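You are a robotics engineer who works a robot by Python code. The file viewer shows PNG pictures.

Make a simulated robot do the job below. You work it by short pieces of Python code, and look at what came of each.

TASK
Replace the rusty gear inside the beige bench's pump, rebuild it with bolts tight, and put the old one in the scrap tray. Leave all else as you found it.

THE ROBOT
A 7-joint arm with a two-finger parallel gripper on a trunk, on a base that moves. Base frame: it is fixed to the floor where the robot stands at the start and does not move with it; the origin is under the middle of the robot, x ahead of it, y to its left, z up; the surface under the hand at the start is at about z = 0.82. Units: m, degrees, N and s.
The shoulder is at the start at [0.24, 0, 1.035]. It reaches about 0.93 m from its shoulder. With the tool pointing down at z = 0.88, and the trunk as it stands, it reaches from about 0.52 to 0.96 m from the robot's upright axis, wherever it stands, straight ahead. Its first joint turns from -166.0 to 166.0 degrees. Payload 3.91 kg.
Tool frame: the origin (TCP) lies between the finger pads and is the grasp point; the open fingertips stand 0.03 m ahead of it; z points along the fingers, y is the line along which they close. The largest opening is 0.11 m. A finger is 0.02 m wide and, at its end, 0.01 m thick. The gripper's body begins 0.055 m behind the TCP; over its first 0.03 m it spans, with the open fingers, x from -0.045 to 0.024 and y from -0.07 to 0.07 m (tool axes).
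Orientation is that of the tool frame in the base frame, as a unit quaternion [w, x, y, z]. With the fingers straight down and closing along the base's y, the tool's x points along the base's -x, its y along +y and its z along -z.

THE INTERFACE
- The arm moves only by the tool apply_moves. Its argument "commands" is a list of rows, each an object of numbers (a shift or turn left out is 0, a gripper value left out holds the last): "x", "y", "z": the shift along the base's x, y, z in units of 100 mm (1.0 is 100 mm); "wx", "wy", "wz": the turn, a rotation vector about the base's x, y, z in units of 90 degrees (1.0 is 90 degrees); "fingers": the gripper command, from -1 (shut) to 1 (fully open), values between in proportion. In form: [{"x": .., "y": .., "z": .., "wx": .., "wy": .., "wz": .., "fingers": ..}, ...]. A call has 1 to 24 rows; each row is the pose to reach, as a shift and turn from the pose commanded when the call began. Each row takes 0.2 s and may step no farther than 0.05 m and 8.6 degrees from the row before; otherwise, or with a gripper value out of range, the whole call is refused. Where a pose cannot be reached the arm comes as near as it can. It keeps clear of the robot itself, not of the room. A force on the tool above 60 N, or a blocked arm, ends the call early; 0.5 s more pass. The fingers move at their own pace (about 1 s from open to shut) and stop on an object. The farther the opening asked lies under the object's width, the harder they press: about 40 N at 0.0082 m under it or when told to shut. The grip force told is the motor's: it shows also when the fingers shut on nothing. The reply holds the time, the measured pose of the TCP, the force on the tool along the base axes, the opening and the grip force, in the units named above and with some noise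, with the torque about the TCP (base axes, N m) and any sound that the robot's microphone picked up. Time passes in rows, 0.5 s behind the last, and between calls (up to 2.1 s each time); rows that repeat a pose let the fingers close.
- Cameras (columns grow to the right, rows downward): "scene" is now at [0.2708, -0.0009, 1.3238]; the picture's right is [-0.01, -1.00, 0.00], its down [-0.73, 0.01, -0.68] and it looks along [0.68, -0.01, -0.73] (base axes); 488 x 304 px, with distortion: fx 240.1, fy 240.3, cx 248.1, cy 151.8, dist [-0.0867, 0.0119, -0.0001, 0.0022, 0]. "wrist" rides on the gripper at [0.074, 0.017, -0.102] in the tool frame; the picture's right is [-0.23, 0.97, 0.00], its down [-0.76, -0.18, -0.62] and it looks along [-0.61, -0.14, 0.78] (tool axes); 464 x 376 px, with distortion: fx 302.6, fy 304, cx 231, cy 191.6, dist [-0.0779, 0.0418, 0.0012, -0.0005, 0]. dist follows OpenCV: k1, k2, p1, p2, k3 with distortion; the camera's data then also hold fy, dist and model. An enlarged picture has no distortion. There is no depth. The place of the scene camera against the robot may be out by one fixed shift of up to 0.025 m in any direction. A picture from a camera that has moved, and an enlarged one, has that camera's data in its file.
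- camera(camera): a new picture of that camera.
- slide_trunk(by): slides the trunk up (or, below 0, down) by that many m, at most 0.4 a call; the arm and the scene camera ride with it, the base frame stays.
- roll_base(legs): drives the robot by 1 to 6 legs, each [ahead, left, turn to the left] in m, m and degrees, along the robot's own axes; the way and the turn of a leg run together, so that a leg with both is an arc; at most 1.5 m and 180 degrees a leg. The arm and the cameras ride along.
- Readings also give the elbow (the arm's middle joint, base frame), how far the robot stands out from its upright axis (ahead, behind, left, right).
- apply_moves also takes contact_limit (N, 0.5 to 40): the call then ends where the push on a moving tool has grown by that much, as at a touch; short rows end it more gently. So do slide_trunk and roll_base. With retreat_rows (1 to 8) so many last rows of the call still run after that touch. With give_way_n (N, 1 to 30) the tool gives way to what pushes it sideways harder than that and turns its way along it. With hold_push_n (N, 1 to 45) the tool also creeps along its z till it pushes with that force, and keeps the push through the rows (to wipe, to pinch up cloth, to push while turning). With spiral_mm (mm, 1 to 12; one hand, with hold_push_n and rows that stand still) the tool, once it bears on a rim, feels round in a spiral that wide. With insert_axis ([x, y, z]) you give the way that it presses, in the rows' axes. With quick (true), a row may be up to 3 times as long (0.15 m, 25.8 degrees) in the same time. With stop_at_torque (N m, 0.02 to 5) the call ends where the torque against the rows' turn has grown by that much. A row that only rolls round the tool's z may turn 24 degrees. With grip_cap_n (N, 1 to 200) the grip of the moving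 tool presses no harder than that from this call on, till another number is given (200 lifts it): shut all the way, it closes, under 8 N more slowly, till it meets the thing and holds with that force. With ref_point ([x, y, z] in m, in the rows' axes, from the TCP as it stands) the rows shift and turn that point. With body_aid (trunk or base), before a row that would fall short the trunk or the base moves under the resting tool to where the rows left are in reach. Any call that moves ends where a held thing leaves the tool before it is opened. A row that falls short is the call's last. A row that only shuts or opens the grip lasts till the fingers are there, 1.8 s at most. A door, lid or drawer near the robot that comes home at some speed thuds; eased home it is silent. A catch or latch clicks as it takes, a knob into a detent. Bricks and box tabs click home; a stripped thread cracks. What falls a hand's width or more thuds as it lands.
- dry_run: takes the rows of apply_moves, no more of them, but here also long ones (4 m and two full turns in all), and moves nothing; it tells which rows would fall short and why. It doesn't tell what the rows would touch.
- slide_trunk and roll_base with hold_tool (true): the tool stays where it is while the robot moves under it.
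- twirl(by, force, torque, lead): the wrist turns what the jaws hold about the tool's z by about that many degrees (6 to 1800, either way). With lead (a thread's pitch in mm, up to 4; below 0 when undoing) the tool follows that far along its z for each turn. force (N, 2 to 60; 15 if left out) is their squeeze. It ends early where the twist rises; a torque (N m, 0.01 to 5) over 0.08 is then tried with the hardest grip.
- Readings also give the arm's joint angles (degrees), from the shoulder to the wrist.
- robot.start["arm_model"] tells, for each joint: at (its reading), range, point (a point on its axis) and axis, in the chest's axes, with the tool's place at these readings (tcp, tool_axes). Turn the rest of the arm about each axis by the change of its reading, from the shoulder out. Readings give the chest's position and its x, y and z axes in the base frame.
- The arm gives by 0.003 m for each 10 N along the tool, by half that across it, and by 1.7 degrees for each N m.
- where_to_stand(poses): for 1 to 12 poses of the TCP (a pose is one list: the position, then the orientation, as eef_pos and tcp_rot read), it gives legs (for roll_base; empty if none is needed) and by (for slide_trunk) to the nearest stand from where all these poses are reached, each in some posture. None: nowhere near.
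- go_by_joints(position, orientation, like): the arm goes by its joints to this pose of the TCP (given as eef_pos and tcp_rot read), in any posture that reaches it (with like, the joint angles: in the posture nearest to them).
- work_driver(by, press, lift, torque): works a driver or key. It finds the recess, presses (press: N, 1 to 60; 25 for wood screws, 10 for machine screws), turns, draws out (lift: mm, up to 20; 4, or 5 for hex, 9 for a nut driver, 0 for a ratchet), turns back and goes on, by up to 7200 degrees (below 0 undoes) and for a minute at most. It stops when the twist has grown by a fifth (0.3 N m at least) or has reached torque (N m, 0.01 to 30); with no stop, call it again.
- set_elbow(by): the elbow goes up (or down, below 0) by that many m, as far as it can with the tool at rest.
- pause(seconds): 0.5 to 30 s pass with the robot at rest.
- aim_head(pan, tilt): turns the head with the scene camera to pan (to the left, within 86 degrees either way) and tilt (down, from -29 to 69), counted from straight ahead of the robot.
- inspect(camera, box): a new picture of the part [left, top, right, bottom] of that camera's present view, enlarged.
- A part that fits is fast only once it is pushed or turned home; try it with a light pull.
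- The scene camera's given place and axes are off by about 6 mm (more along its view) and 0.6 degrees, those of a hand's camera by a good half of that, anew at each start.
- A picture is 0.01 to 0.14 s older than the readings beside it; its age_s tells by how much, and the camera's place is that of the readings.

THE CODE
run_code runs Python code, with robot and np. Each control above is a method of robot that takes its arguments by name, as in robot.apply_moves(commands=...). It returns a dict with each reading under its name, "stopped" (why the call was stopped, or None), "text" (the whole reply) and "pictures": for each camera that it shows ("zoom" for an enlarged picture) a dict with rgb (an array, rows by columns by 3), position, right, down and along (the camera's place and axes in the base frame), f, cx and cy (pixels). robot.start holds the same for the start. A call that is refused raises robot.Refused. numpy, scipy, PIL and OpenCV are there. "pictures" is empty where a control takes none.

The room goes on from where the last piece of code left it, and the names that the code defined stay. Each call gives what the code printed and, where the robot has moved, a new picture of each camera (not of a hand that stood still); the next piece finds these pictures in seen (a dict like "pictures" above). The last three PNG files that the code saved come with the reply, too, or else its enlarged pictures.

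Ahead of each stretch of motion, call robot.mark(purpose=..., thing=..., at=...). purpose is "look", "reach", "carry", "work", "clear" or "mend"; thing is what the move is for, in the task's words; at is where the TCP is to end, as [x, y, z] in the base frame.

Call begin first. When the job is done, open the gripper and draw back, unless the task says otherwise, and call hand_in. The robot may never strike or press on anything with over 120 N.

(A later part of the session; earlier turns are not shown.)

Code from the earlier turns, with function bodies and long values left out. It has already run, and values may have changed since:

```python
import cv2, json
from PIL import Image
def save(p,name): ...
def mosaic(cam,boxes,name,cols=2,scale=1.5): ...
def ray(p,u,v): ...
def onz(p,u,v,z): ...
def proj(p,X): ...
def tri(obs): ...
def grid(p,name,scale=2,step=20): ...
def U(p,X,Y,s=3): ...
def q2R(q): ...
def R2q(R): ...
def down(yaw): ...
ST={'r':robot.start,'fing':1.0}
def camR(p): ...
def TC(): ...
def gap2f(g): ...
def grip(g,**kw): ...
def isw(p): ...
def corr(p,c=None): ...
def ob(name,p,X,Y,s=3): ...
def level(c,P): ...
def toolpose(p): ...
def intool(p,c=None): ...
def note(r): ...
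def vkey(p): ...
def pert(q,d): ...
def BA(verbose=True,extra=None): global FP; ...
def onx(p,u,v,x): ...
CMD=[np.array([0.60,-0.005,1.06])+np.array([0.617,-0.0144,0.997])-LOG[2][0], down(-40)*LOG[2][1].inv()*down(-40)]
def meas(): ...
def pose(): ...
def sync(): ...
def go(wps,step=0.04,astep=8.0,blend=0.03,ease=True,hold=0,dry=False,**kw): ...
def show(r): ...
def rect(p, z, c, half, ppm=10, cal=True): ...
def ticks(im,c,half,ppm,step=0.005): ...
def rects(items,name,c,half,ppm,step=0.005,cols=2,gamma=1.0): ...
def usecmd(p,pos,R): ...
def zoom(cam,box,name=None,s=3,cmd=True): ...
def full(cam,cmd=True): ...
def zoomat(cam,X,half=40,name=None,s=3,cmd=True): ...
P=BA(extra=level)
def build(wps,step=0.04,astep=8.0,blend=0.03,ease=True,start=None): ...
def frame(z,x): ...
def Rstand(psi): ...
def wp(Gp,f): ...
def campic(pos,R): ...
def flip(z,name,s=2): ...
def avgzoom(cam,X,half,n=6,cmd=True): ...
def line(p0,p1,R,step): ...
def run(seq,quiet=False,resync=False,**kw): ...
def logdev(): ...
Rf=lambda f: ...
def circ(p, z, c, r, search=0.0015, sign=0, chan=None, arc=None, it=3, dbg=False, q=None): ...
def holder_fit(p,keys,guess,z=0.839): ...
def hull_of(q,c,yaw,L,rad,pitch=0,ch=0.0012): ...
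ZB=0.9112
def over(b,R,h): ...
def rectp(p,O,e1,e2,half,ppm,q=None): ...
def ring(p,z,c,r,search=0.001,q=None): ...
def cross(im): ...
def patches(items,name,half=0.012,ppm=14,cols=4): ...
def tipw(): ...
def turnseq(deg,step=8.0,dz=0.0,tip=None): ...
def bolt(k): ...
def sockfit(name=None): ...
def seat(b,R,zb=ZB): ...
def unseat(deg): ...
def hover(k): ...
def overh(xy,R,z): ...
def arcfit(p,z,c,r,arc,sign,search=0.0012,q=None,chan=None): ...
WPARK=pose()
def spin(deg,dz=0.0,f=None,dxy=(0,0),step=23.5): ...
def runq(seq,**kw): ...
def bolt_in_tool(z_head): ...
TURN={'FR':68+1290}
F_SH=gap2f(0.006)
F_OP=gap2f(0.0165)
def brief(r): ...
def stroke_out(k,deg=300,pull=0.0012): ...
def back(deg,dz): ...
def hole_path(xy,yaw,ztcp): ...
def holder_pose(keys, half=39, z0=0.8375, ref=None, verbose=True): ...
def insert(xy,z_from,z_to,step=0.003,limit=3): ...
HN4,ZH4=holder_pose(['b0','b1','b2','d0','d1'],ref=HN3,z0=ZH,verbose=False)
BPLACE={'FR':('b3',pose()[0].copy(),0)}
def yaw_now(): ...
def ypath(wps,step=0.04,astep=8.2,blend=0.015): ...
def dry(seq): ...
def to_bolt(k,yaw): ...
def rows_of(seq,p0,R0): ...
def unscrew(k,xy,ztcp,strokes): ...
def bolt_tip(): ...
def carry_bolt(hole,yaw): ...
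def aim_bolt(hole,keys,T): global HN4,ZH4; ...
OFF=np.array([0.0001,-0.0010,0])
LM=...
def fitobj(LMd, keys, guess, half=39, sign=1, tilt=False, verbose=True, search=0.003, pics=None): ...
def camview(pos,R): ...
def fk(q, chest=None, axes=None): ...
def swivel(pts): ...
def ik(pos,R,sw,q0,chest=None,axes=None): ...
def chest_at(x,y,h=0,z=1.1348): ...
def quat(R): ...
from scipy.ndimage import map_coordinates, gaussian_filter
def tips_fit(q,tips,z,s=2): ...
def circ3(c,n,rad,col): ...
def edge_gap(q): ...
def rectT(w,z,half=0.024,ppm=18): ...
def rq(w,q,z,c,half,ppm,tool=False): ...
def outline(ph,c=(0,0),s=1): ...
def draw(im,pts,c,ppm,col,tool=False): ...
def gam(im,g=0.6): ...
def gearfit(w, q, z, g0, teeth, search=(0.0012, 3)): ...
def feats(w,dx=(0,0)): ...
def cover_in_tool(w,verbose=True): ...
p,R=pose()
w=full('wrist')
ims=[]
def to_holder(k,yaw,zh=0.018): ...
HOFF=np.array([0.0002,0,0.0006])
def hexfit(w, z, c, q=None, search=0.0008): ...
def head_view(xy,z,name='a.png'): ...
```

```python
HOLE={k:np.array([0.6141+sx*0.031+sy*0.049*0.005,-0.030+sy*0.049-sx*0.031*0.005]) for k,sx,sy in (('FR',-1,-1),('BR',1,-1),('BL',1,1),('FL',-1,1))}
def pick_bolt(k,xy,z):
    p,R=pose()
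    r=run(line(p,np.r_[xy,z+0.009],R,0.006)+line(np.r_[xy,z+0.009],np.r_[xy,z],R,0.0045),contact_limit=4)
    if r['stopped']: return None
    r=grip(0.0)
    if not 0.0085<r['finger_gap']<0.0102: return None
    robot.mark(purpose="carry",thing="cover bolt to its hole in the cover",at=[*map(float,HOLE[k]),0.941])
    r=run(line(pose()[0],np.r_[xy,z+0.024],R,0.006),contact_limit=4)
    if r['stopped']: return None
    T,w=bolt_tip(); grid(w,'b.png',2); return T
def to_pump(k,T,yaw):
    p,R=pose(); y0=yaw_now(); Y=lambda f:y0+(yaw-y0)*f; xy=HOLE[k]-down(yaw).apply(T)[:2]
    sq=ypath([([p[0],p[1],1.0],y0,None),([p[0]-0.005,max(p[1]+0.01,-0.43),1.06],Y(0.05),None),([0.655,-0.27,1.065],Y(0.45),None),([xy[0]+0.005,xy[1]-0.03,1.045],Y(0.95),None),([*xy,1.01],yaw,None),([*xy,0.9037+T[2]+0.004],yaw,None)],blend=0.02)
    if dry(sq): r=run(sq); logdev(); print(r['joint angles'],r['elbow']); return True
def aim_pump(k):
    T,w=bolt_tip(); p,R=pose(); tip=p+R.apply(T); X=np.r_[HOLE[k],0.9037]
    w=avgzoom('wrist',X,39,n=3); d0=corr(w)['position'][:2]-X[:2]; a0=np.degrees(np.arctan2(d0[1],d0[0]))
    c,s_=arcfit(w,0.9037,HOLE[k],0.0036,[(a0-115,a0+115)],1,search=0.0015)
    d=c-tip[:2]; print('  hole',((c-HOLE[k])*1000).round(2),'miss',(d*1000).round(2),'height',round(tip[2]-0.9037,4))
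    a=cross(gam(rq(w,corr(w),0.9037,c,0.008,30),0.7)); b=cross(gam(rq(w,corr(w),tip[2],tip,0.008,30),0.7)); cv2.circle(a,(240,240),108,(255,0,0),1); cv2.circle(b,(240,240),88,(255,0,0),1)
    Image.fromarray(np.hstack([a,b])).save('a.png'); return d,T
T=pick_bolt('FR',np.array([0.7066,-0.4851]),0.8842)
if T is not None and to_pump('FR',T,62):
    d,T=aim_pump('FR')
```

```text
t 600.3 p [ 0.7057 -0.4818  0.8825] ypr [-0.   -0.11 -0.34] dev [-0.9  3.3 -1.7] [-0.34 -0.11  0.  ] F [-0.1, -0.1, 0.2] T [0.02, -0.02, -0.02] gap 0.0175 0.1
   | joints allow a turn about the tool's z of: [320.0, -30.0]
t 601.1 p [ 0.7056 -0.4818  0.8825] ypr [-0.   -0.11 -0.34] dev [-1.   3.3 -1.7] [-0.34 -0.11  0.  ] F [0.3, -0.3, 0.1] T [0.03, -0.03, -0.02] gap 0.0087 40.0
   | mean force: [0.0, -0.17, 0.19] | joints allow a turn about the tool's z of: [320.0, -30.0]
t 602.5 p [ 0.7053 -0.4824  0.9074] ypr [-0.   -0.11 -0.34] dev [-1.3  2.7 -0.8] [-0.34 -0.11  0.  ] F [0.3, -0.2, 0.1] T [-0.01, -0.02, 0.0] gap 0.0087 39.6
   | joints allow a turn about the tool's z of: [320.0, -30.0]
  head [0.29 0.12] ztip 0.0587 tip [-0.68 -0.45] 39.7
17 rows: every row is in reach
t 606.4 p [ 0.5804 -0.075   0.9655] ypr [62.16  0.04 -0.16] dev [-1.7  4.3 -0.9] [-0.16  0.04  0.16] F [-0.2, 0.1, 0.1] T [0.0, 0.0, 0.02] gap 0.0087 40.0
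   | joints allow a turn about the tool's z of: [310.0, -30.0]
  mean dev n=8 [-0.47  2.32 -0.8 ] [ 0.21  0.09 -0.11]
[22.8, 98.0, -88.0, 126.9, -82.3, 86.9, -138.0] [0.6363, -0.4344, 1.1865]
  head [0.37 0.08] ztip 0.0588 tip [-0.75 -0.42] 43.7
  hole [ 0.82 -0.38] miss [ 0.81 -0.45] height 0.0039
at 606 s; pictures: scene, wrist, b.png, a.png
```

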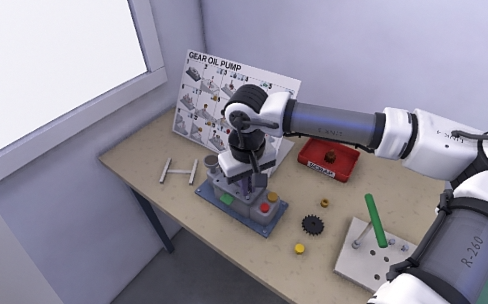

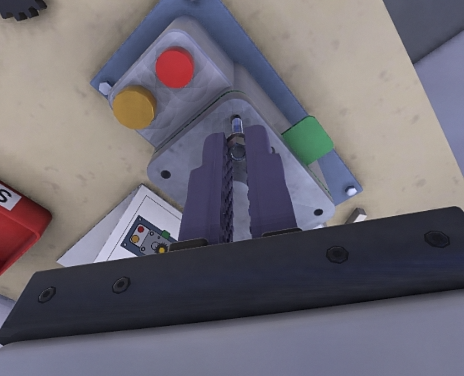

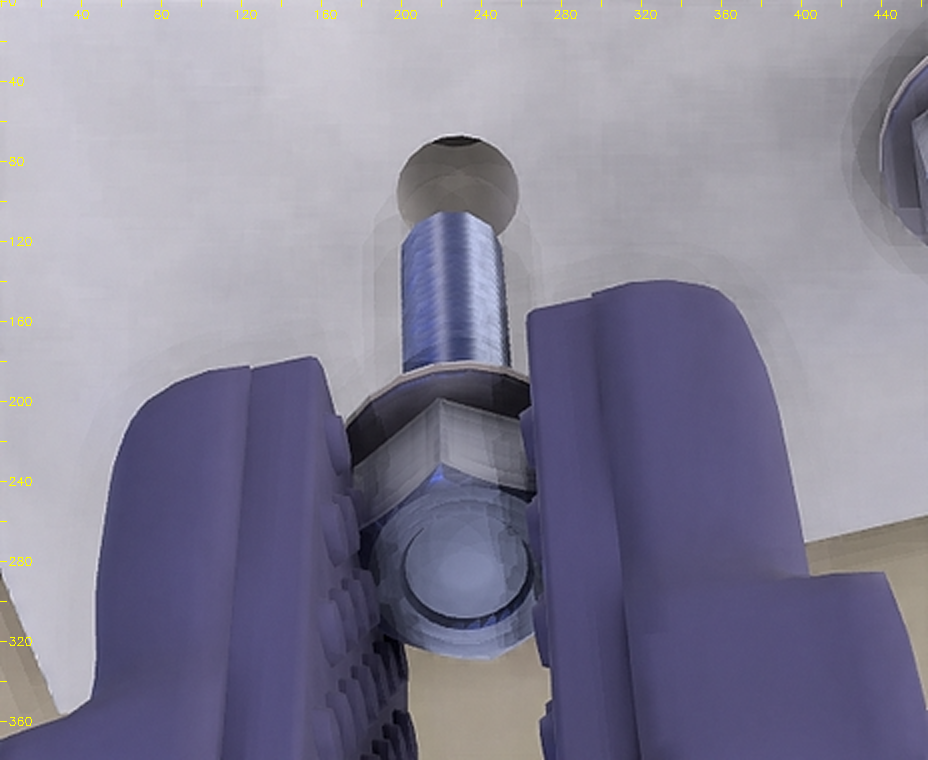

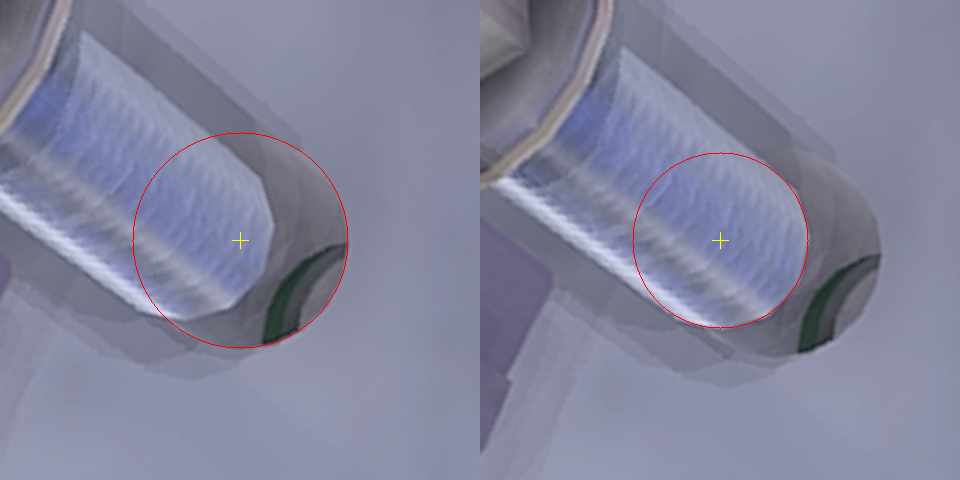

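```python
ROT=np.radians(0.25)
def drop_bolt(k,d):
    p,R=pose(); v=HOLE[k]-[0.6141,-0.030]; xy=p[:2]+d+ROT*np.array([-v[1],v[0]])
    r=insert(xy,p[2],0.9385,step=0.003,limit=3); print('  tip z',round(pose()[0][2]-T[2],4)); return r
r=drop_bolt('FR',d)
w=zoomat('wrist',pose()[0]+[0,0,-0.03],45,'a.png',2)
```

```text
t 609.3 p [ 0.583  -0.0767  0.94  ] ypr [62.01  0.1  -0.06] dev [-0.2  3.1  0. ] [-0.06  0.1   0.01] F [1.3, 0.9, 1.7] T [0.04, 0.02, -0.01] gap 0.0087 40.4
   | joints allow a turn about the tool's z of: [310.0, -30.0] | stopped in row 11: the force on the tool changed by as much as was asked; the commanded pose now lies on the row's line, as far along as the tool got
  tip z 0.8812
at 609 s; pictures: scene, wrist, a.png
```

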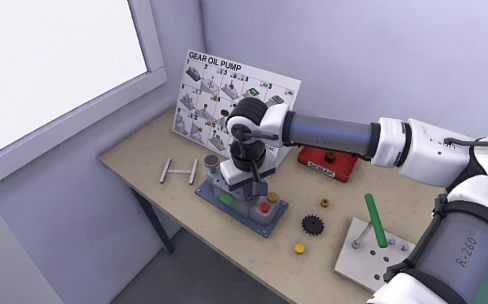

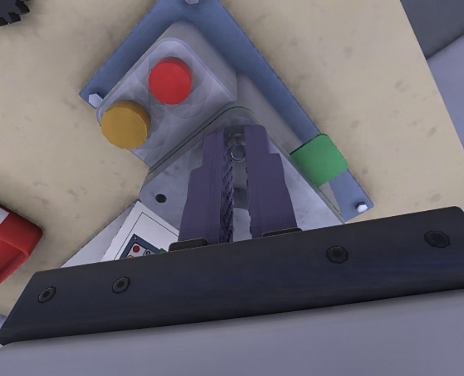

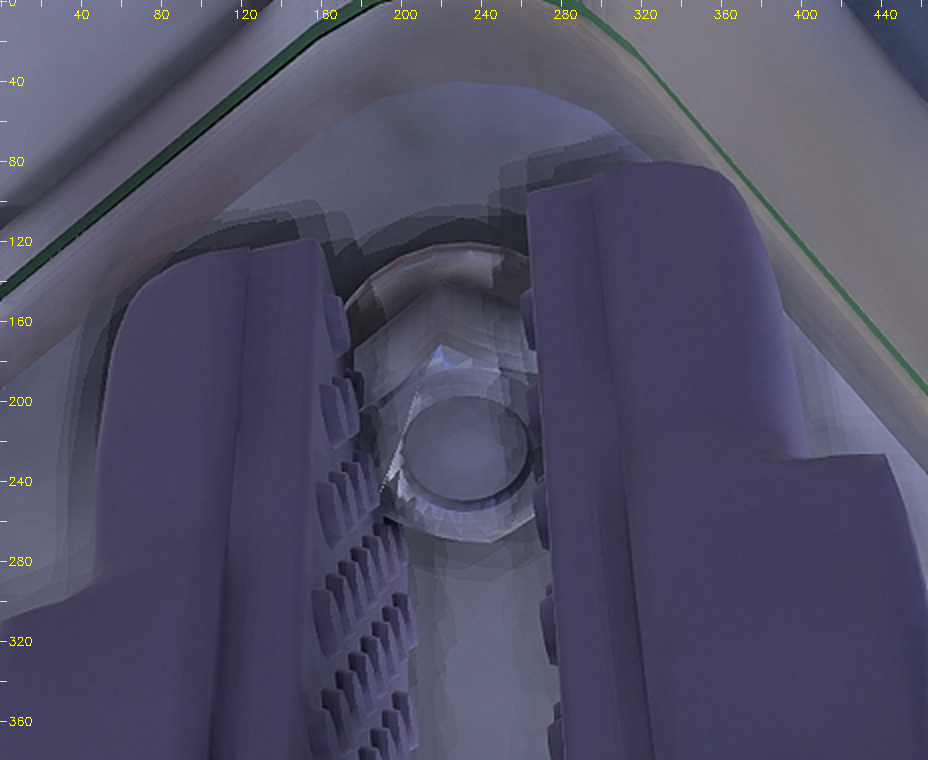

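```python
TIN={}
def stroke_in(k,deg=300,close=True,pull=0.0,**kw):
    p,R=pose(); sq=([(p,R,F_SH)] if close else [])+spin(-deg,dz=-deg/360e3,f=F_SH)
    if pull:
        a,Ra,_=sq[-1]; sq+=[(a+[0,0,pull],Ra,F_SH)]*3
    y0=yaw_now(); r=runq(sq,quiet=True,**kw); brief(r); TIN[k]=TIN.get(k,0)+(y0-yaw_now()); return r
robot.mark(purpose="work",thing="cover bolt: screw it in",at=[*map(float,HOLE['FR']),0.936])
print(yaw_now(),pose()[0])
r=stroke_in('FR',300,close=False,pull=0.0015); print(r['text']); print(TIN)
w=zoomat('wrist',pose()[0]+[0,0,-0.03],45,'a.png',2)
```

```text
62.0 [ 0.5832 -0.0798  0.94  ]
  z 0.9389 F [-1.65, 3.1, -5.71] Tz 0.01 gap 0.0094 14.0 j7 161.2  
clock: 612.6
eef_pos: [0.5828, -0.0772, 0.9383]
tcp_rot: [-0.001, 0.873, -0.487, 0.002]
force: [-2.0, 3.6, -4.6]
mean force: [-1.65, 3.1, -5.71]
ft_torque: [0.09, 0.06, 0.01]
finger_gap: 0.0094
finger_force: 14.0
joint angles: [21.9, 108.2, -97.7, 127.3, -79.9, 73.1, 161.2]
elbow: [0.6237, -0.4217, 1.2414]
joints allow a turn about the tool's z of: [10.0, -330.0]
trunk travel left (down, up): [-0.65, 0.032]
robot x, y, heading: [0.0493, -0.3306, 0.2]
stands out: [0.637, 0.34, 0.34, 0.34]
chest position: [0.1925, -0.3283, 1.1351]
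chest axes: [[1.0, 0.0029, -0.0002], [-0.0029, 1.0, -0.0004], [0.0002, 0.0004, 1.0]]
head pan, tilt: [34.9, 45.0]
{'FR': np.float64(300.00000000000006)}
at 613 s; pictures: scene, wrist, a.png
```

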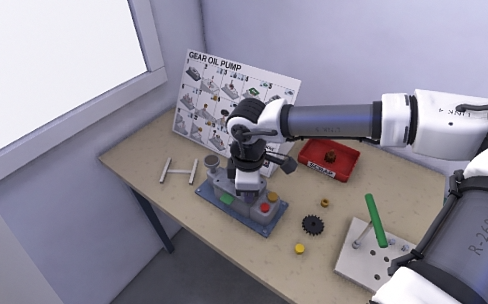

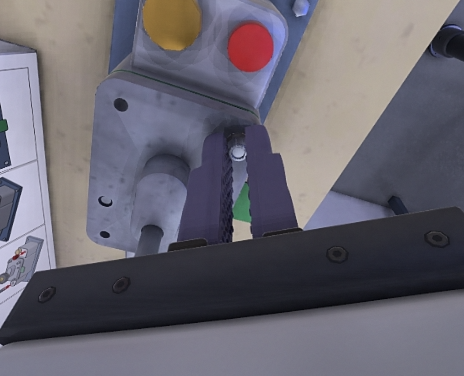

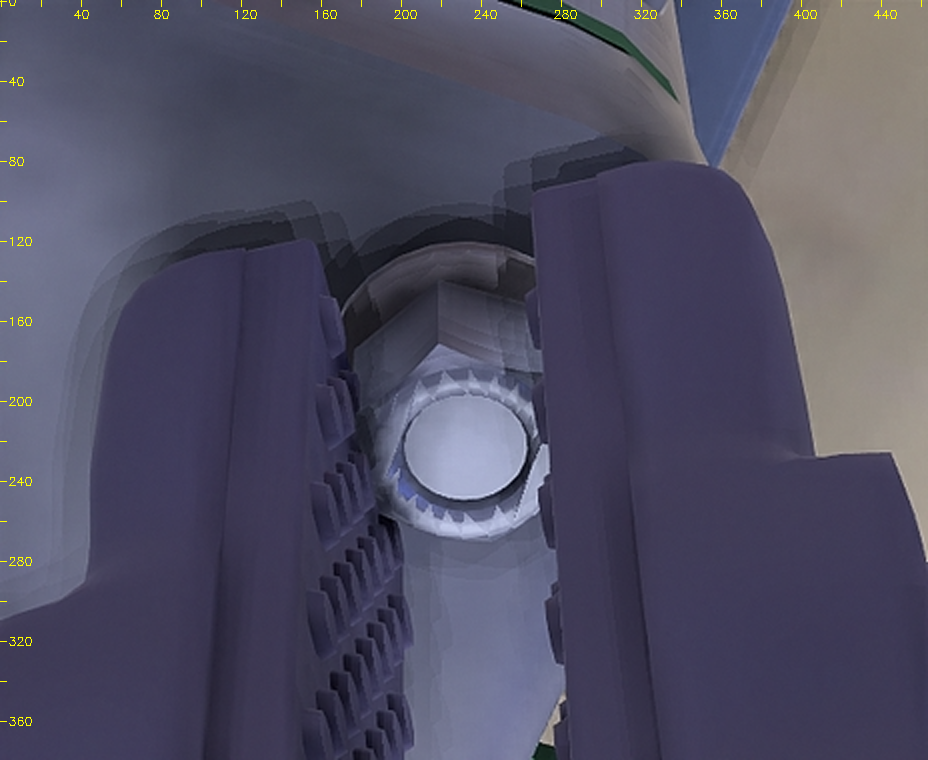

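```python
print(ST.get('told'))
def back_in(deg=300,dz=0.0,dxy=(0,0)):
    p,R=pose(); return runq([(p,R,F_OP)]+spin(deg,dz=dz,f=F_OP,dxy=dxy),quiet=True)
back_in(300,-0.001,(0,0.0004))
r=stroke_in('FR',300)
if not r['stopped']:
    back_in(); r=stroke_in('FR',300)
if not r['stopped']:
    back_in(); r=stroke_in('FR',300,stop_at_torque=0.1)
print(TIN,pose()[0]); print(r['text'])
w=zoomat('wrist',pose()[0]+[0,0,-0.03],45,'a.png',2)
s=zoomat('scene',np.r_[HOLE['FR'],0.91],40,'s.png',2)
```

```text
None
  z 0.9394 F [1.1, -1.6, 0.4] Tz -0.04 gap 0.0094 25.8 j7 161.2  
  z 0.9374 F [0.4, 0.1, -0.4] Tz -0.01 gap 0.0091 13.8 j7 161.1  
  z 0.9378 F [2.7, 0.9, 0.5] Tz -0.03 gap 0.009 25.3 j7 161.7  
{'FR': np.float64(1200.0000000000002)} [ 0.5832 -0.0794  0.9371]
clock: 635.0
eef_pos: [0.5832, -0.0764, 0.9376]
tcp_rot: [-0.001, 0.873, -0.487, 0.003]
force: [2.7, 0.9, 0.5]
ft_torque: [-0.04, -0.08, -0.03]
finger_gap: 0.009
finger_force: 25.3
joint angles: [21.9, 106.9, -97.3, 127.4, -80.9, 74.3, 161.7]
elbow: [0.6311, -0.4235, 1.234]
joints allow a turn about the tool's z of: [10.0, -330.0]
trunk travel left (down, up): [-0.65, 0.033]
robot x, y, heading: [0.0494, -0.3306, 0.2]
stands out: [0.639, 0.34, 0.34, 0.34]
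chest position: [0.193, -0.3286, 1.134]
chest axes: [[1.0, 0.0028, -0.0003], [-0.0028, 1.0, 0.0], [0.0003, 0.0, 1.0]]
head pan, tilt: [34.9, 45.0]
at 635 s; pictures: scene, wrist, a.png, s.png
```

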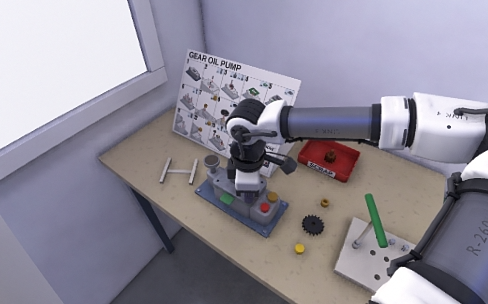

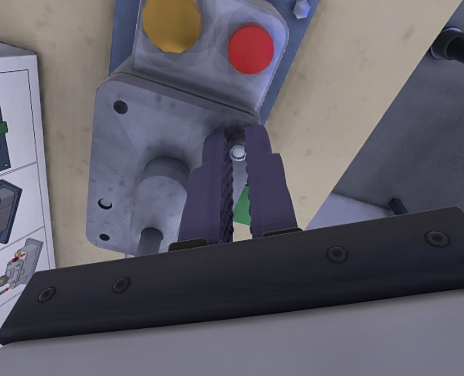

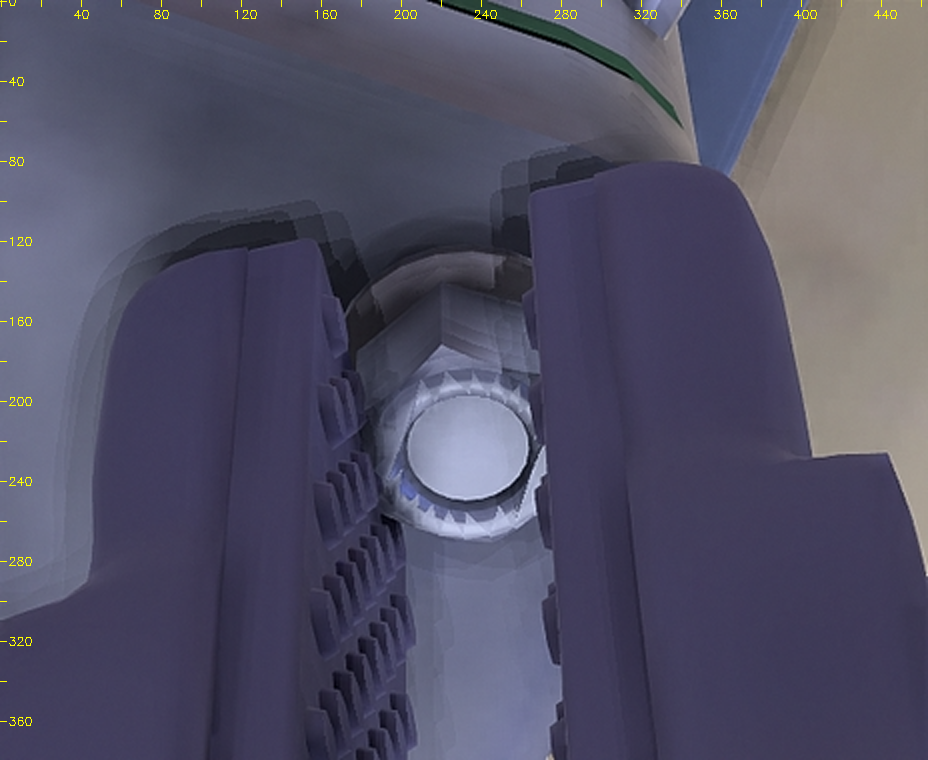

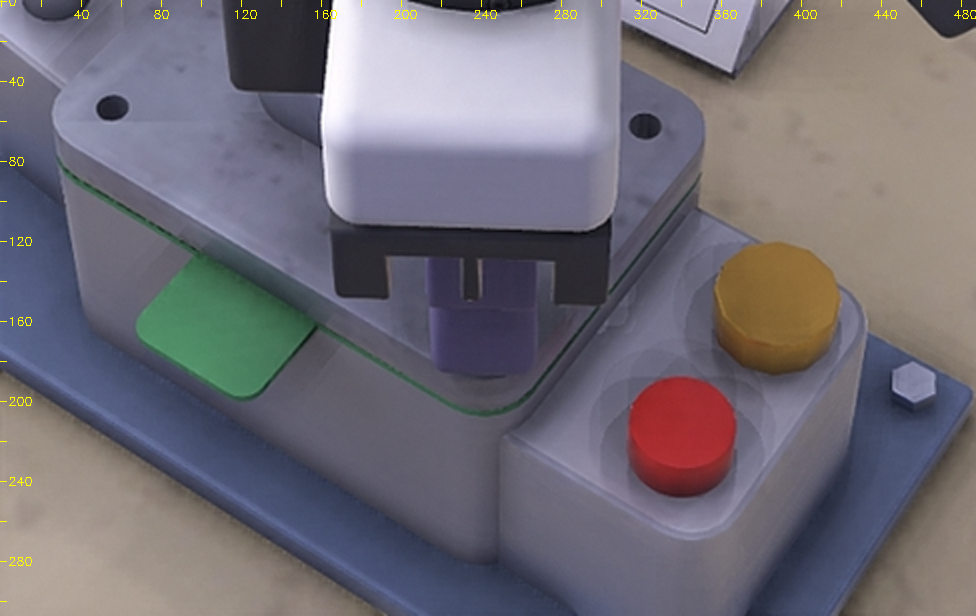

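```python
def snug(k,deg=264,step=12,tq=0.08):
    p,R=pose(); y0=yaw_now(); n=int(deg/step)
    sq=[(p,R,-1.0)]+spin(-deg,dz=-deg/360e3*0.8,f=-1.0,step=step)
    r=run(sq,quiet=True,stop_at_torque=tq); brief(r); TIN[k]+=(y0-yaw_now()); print('  turned',round(y0-yaw_now(),1),'total',round(TIN[k])); return r
back_in(300,0,(0.0002,0))
r=snug('FR'); print(r['text'])
print(robot.camera(camera='wrist')['text'])
```

```text
z 0.937 F [0.1, 0.0, -0.6] Tz -0.1 gap 0.0086 40.2 j7 100.0 stopped in row 22: the torque grew by the amount asked; the commanded pose is now the measured one 
  turned 238.4 total 1438
clock: 644.0
eef_pos: [0.5845, -0.0767, 0.937]
tcp_rot: [-0.004, 1.0, 0.031, 0.002]
force: [0.1, 0.0, -0.6]
ft_torque: [-0.05, -0.01, -0.1]
finger_gap: 0.0086
finger_force: 40.2
joint angles: [22.6, 103.1, -95.5, 127.4, -83.1, 77.3, 100.0]
elbow: [0.6286, -0.4294, 1.214]
joints allow a turn about the tool's z of: [70.0, -270.0]
trunk travel left (down, up): [-0.65, 0.032]
robot x, y, heading: [0.0493, -0.3306, 0.2]
stands out: [0.641, 0.34, 0.34, 0.34]
chest position: [0.1927, -0.3274, 1.1341]
chest axes: [[1.0, 0.0029, 0.0], [-0.0029, 1.0, 0.0], [0.0, 0.0, 1.0]]
head pan, tilt: [34.9, 45.0]
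stopped in row 22: the torque grew by the amount asked; the commanded pose is now the measured one
taken
at 644 s; pictures: scene, wrist
```

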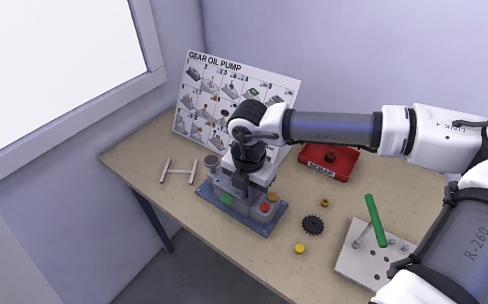

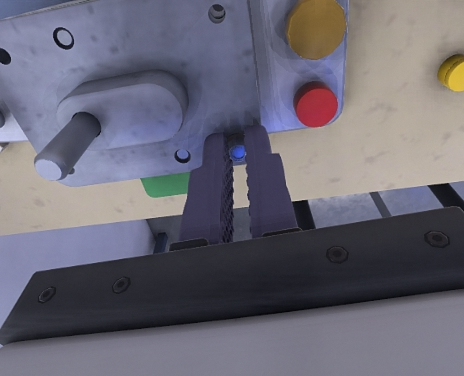

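```python
def recmd(xy,z=None):
    y=yaw_now(); CMD[0]=np.r_[xy,CMD[0][2] if z is None else z]; CMD[1]=down(y)
recmd([0.5834,-0.0794],0.9367)
def tighten(k,deg,tq,step=3.0):
    p,R=pose(); y0=yaw_now(); j0=ST['r']['joint angles'][6]
    r=run(spin(-deg,f=-1.0,step=step),quiet=True,stop_at_torque=tq); recmd(p[:2],p[2]); brief(r); TIN[k]+=(y0-yaw_now()); print('  turned',round(y0-yaw_now(),1),'total',round(TIN[k])); return r
def hex_in_tool(name=None):
    p,R=pose(); w=avgzoom('wrist',p+[0,0,-0.026],39,n=2); qt=intool(w); im=gam(rq(w,qt,0.0252,[0,0],0.009,26,True),0.6); return im
H0=hex_in_tool()
r=tighten('FR',12,0.1); H1=hex_in_tool()
if abs(r['ft_torque'][2])<0.2:
    r=tighten('FR',12,0.1)
H2=hex_in_tool(); Image.fromarray(np.hstack([H0,H1,H2])).save('a.png')
```

```text
z 0.9367 F [-0.8, 0.0, 0.9] Tz -0.05 gap 0.0086 40.0 j7 102.4 stopped in row 3: the torque grew by the amount asked; the commanded pose is now the measured one 
  turned 2.3 total 1441
  z 0.9367 F [-0.7, 0.8, 0.1] Tz -0.07 gap 0.0086 40.0 j7 104.2 stopped in row 3: the torque grew by the amount asked; the commanded pose is now the measured one 
  turned 1.8 total 1443
at 646 s; pictures: scene, wrist, a.png
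```

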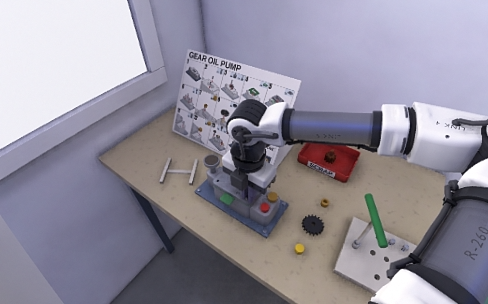

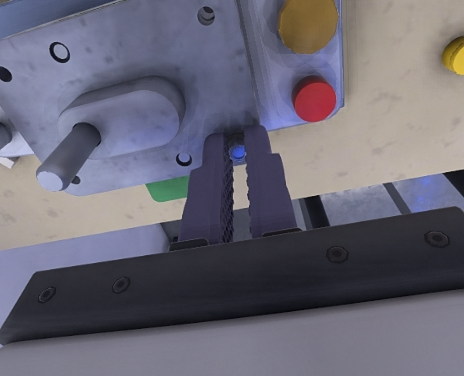

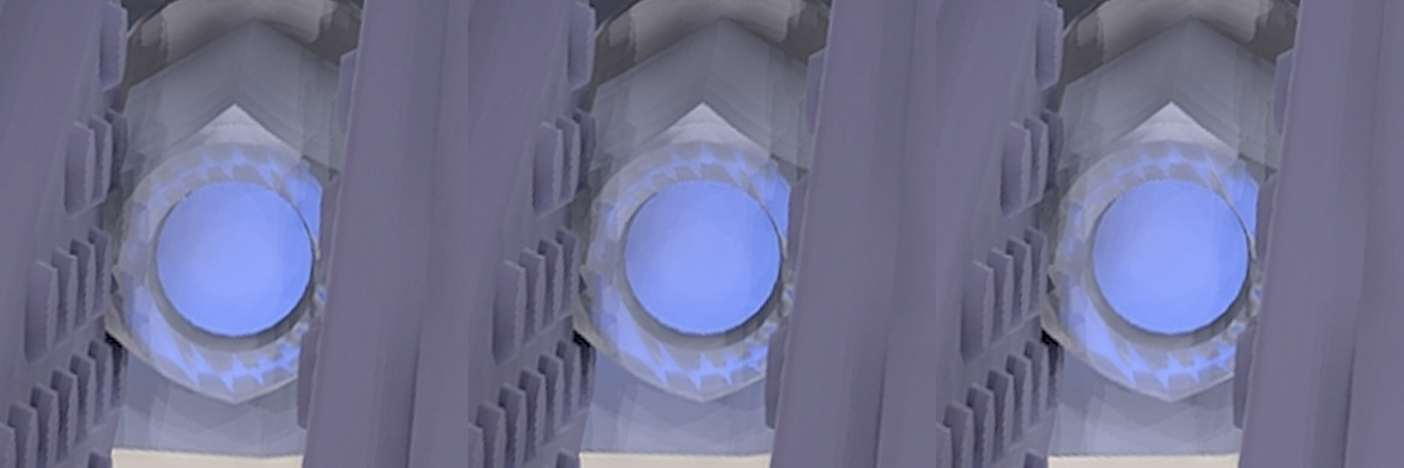

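```python
r=tighten('FR',8,0.3,step=2.7); H1=hex_in_tool()
if not r['stopped'] and abs(r['ft_torque'][2])<0.21:
    r=tighten('FR',8,0.15,step=2.7)
H2=hex_in_tool(); Image.fromarray(np.hstack([H0,H1,H2])).save('a.png')
```

```text
z 0.9361 F [0.5, -0.3, 0.4] Tz 0.16 gap 0.0086 40.2 j7 111.9  
  turned 8.0 total 1451
  z 0.937 F [-0.7, 0.7, 1.3] Tz 0.23 gap 0.0086 39.8 j7 119.7  
  turned 8.0 total 1459
at 648 s; pictures: scene, wrist, a.png
```

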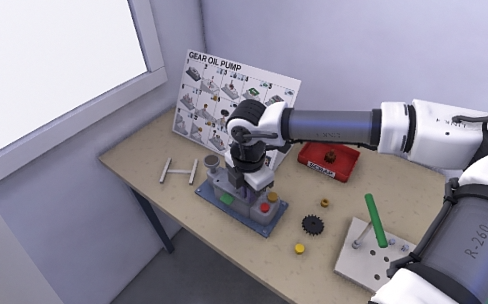

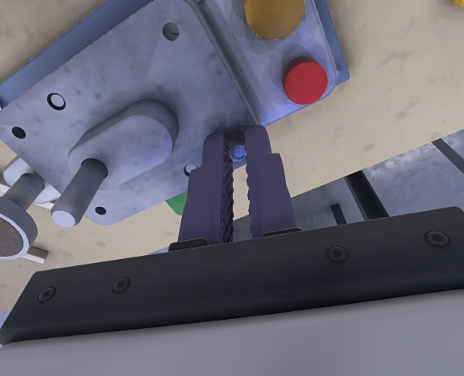

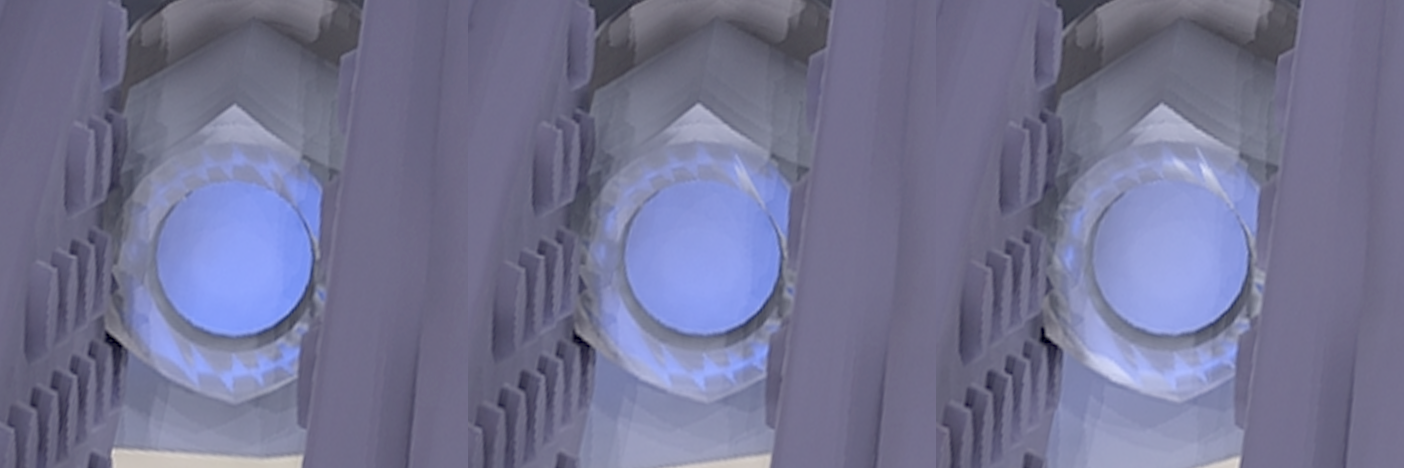

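```python
r=tighten('FR',9,0.14,step=3); H3=hex_in_tool(); print(r['text'])
Image.fromarray(np.hstack([H0,H2,H3])).save('a.png')
```

```text
z 0.9372 F [0.4, 1.1, 0.0] Tz 0.25 gap 0.0088 40.3 j7 128.4  
  turned 9.0 total 1468
clock: 648.5
eef_pos: [0.5843, -0.0765, 0.9369]
tcp_rot: [-0.001, 0.977, -0.215, 0.003]
force: [0.4, 1.1, 0.0]
ft_torque: [-0.1, -0.04, 0.25]
finger_gap: 0.0088
finger_force: 40.3
joint angles: [22.1, 105.1, -96.5, 127.3, -82.0, 75.9, 128.4]
elbow: [0.6333, -0.4262, 1.2286]
joints allow a turn about the tool's z of: [40.0, -300.0]
trunk travel left (down, up): [-0.65, 0.032]
robot x, y, heading: [0.0494, -0.3306, 0.2]
stands out: [0.64, 0.34, 0.34, 0.34]
chest position: [0.1928, -0.3273, 1.1341]
chest axes: [[1.0, 0.0029, 0.0], [-0.0029, 1.0, -0.0001], [0.0, 0.0001, 1.0]]
head pan, tilt: [34.9, 45.0]
at 649 s; pictures: scene, wrist, a.png
```

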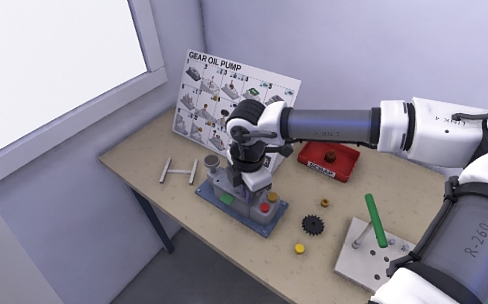

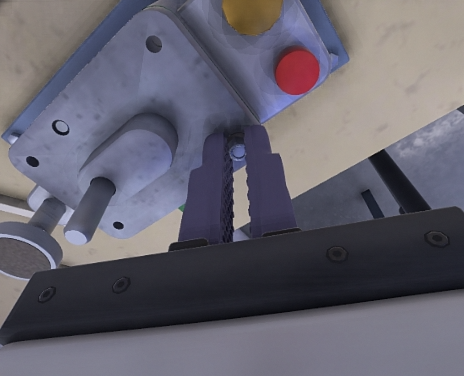

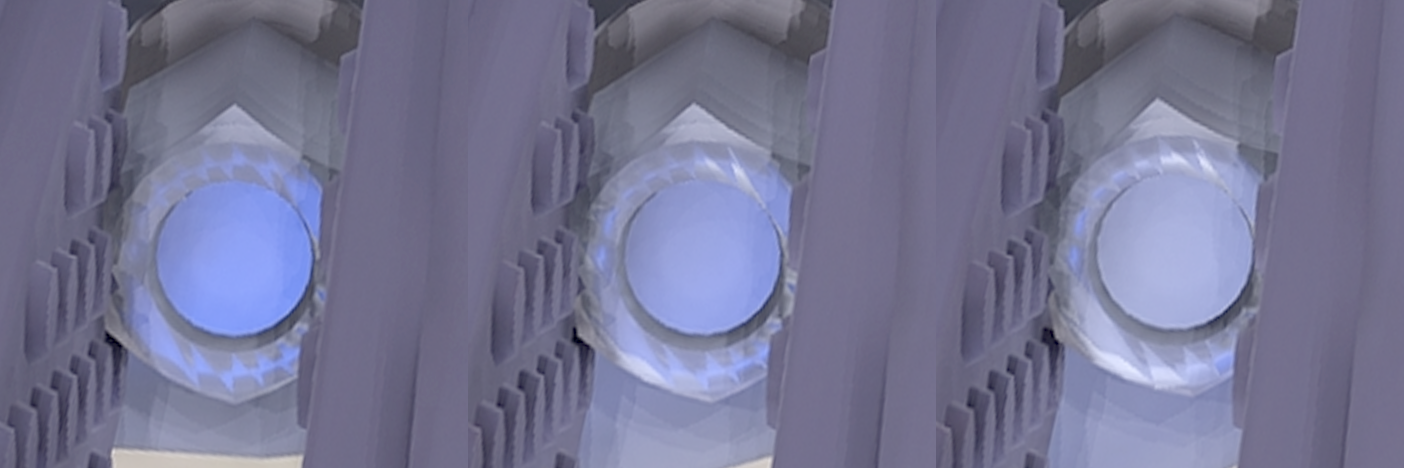

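```python
r=tighten('FR',8,0.12,step=2.7); H4=hex_in_tool()
Image.fromarray(np.hstack([H0,H3,H4])).save('a.png')
```

```text
z 0.9366 F [0.2, 0.5, -0.3] Tz 0.24 gap 0.0095 39.5 j7 136.6  
  turned 8.0 total 1476
at 649 s; pictures: scene, wrist, a.png
```

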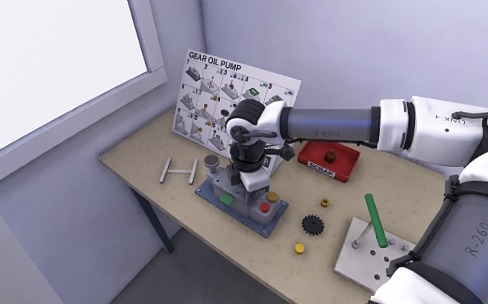

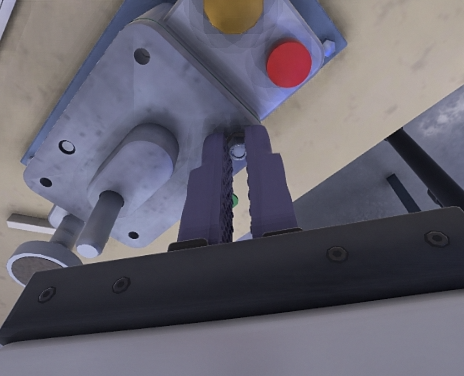

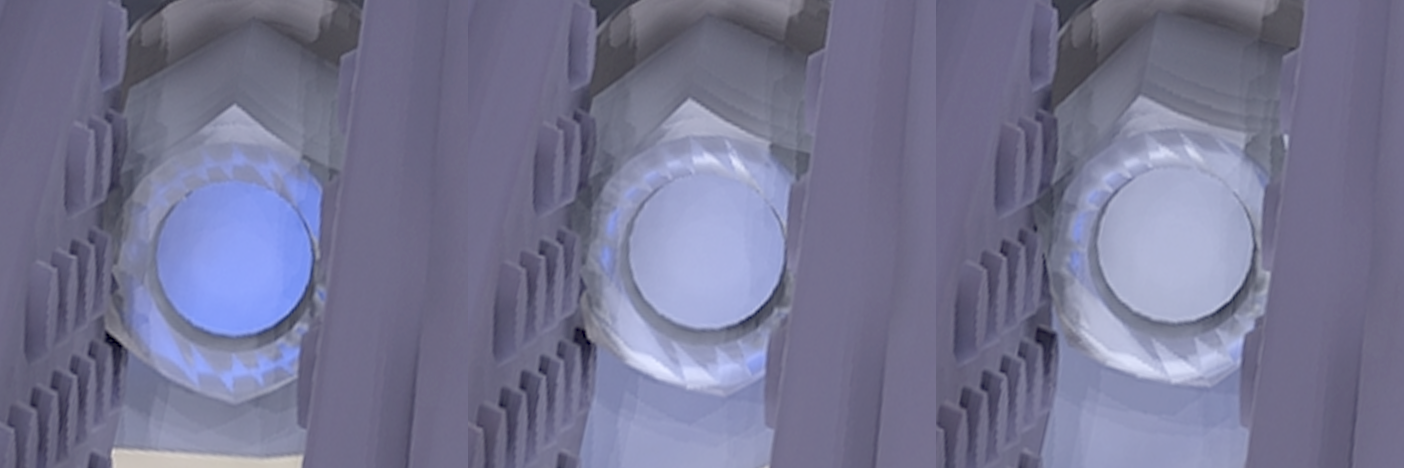

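```python
z=zoom('scene',[168,45,249,96],'a.png',2); z=zoom('scene',[166,85,247,136],'b.png',2)
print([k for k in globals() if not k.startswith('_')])
```

```text
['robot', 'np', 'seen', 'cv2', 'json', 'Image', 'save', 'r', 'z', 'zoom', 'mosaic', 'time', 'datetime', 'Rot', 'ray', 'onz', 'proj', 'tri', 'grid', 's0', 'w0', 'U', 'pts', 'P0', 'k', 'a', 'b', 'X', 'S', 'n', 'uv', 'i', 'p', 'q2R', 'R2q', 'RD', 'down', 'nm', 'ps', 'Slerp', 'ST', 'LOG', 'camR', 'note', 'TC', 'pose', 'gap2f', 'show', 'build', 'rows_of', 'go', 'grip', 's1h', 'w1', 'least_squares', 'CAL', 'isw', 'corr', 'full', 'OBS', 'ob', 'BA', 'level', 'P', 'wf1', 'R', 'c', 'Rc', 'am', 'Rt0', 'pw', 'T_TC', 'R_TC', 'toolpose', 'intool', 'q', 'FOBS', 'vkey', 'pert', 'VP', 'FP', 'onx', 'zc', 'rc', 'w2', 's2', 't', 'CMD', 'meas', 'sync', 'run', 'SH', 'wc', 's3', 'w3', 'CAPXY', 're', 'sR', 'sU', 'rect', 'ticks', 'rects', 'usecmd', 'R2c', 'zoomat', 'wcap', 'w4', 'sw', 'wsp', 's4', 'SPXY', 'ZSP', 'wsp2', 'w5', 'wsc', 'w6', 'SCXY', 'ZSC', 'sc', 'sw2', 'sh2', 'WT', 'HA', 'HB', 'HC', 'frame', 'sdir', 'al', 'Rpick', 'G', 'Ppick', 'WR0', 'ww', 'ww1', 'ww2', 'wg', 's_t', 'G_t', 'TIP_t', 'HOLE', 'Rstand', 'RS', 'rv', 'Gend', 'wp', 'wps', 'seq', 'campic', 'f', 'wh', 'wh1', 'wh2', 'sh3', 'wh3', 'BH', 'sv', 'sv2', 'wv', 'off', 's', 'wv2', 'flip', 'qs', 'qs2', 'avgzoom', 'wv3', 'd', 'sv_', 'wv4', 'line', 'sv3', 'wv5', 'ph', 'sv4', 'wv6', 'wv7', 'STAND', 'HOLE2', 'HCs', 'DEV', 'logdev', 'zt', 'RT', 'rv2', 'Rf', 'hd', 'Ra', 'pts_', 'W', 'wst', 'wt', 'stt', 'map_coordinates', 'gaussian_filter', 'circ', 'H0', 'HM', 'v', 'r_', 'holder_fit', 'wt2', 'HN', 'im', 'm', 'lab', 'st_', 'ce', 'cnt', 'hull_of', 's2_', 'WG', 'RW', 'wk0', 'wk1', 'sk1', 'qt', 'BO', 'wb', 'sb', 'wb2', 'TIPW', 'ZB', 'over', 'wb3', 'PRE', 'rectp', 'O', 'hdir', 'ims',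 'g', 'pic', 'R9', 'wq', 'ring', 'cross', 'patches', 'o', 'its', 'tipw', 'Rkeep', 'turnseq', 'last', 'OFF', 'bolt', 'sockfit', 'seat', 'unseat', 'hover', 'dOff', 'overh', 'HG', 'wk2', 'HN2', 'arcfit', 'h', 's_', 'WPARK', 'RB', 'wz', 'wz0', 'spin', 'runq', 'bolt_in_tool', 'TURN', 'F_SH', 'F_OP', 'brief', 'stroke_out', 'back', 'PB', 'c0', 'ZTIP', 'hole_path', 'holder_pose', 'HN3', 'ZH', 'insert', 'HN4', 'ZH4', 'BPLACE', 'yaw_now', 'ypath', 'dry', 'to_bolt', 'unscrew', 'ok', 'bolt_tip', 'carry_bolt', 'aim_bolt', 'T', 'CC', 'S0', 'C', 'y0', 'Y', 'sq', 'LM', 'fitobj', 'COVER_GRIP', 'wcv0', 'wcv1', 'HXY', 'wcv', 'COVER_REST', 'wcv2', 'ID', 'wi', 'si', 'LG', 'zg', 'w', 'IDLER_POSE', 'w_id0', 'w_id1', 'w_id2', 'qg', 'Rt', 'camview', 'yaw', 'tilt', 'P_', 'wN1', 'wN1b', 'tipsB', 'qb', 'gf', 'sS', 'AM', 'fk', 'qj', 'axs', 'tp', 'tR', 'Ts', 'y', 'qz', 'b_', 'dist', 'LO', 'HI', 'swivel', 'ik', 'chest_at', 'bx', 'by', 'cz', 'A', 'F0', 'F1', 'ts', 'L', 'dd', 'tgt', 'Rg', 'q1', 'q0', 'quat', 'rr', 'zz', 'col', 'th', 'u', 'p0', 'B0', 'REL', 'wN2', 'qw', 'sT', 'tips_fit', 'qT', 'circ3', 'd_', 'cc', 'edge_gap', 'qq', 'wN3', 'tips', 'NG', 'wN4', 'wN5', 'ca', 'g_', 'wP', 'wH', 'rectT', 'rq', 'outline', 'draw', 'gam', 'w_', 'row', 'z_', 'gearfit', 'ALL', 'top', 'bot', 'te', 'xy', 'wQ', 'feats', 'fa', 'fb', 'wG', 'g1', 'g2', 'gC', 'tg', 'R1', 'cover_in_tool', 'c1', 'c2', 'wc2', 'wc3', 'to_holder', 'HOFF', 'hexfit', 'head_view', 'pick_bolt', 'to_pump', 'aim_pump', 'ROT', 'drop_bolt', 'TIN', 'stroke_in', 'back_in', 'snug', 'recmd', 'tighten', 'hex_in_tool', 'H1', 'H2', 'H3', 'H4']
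at 649 s; pictures: a.png, b.png
```

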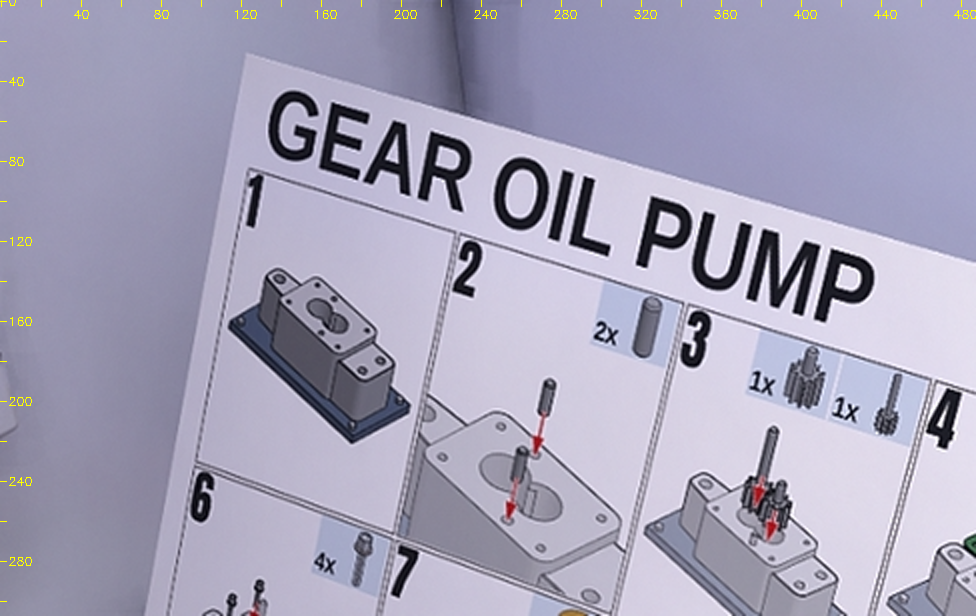

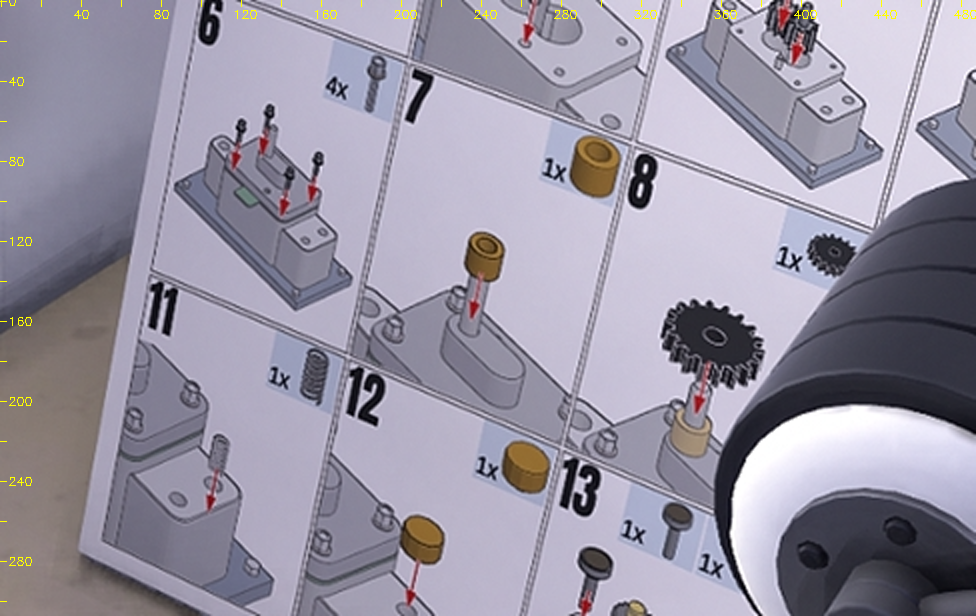

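```python
robot.mark(purpose="work",thing="cover bolt: check that it is tight",at=list(map(float,pose()[0])))
r=run(spin(19.5,f=-1.0,step=4),quiet=True); brief(r); H5=hex_in_tool()
Image.fromarray(np.hstack([H0,H4,H5])).save('a.png')
```

```text
z 0.9371 F [0.5, 0.2, -0.8] Tz -0.2 gap 0.0088 39.9 j7 117.7
at 651 s; pictures: scene, wrist, a.png
```

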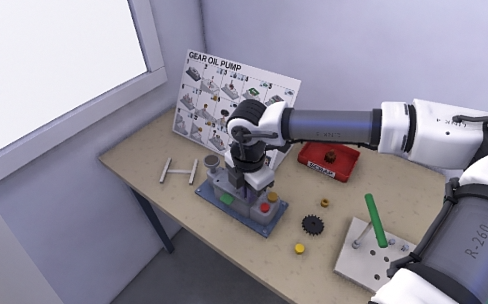

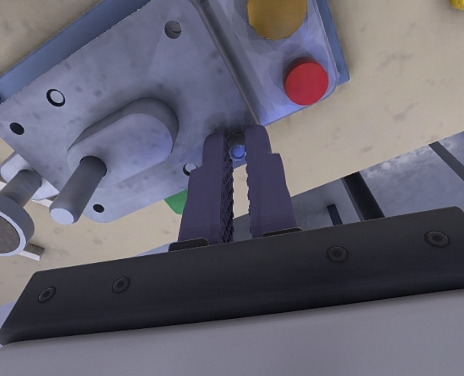

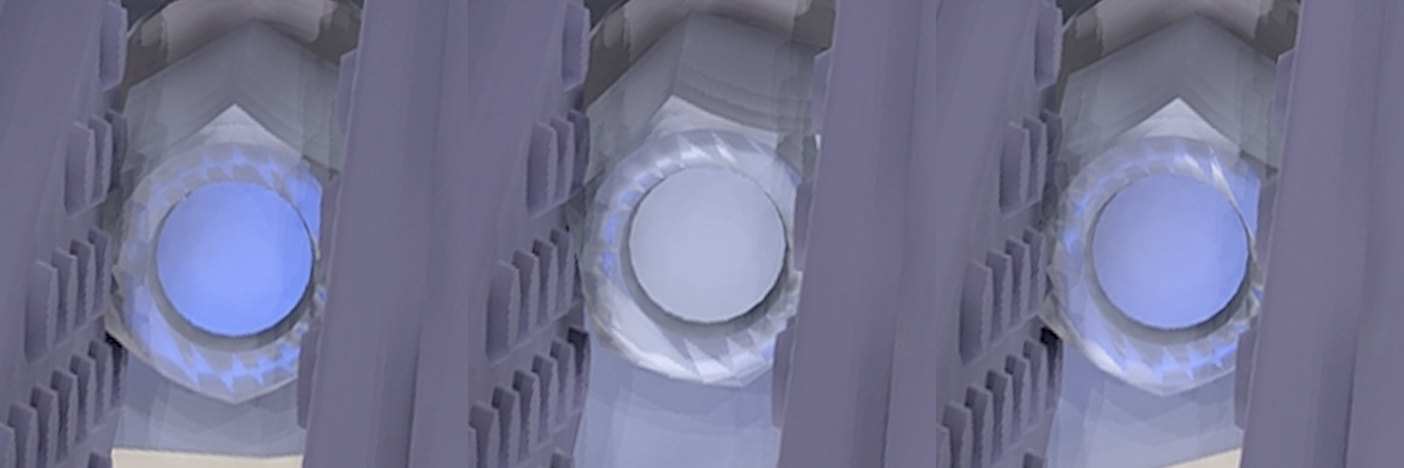

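```python
robot.mark(purpose="work",thing="cover bolt: tighten it",at=list(map(float,pose()[0])))
r=run(spin(-16,f=-1.0,step=4),quiet=True); brief(r); H6=hex_in_tool()
Image.fromarray(np.hstack([H0,H5,H6])).save('b.png')
def let_go():
    p,R=pose(); robot.mark(purpose="clear",thing="cover bolt",at=[float(p[0]),float(p[1]),0.985]); r=grip(0.0175); return r
if r['ft_torque'][2]>0.2:
    let_go()
    if to_holder('BL',0):
        b=BPLACE['BL'][1]+HOFF; c,a=head_view(b[:2],b[2]-0.0251)
```

```text
z 0.9367 F [0.5, 0.7, 0.3] Tz 0.2 gap 0.009 40.3 j7 133.5
at 652 s; pictures: scene, wrist, b.png
```

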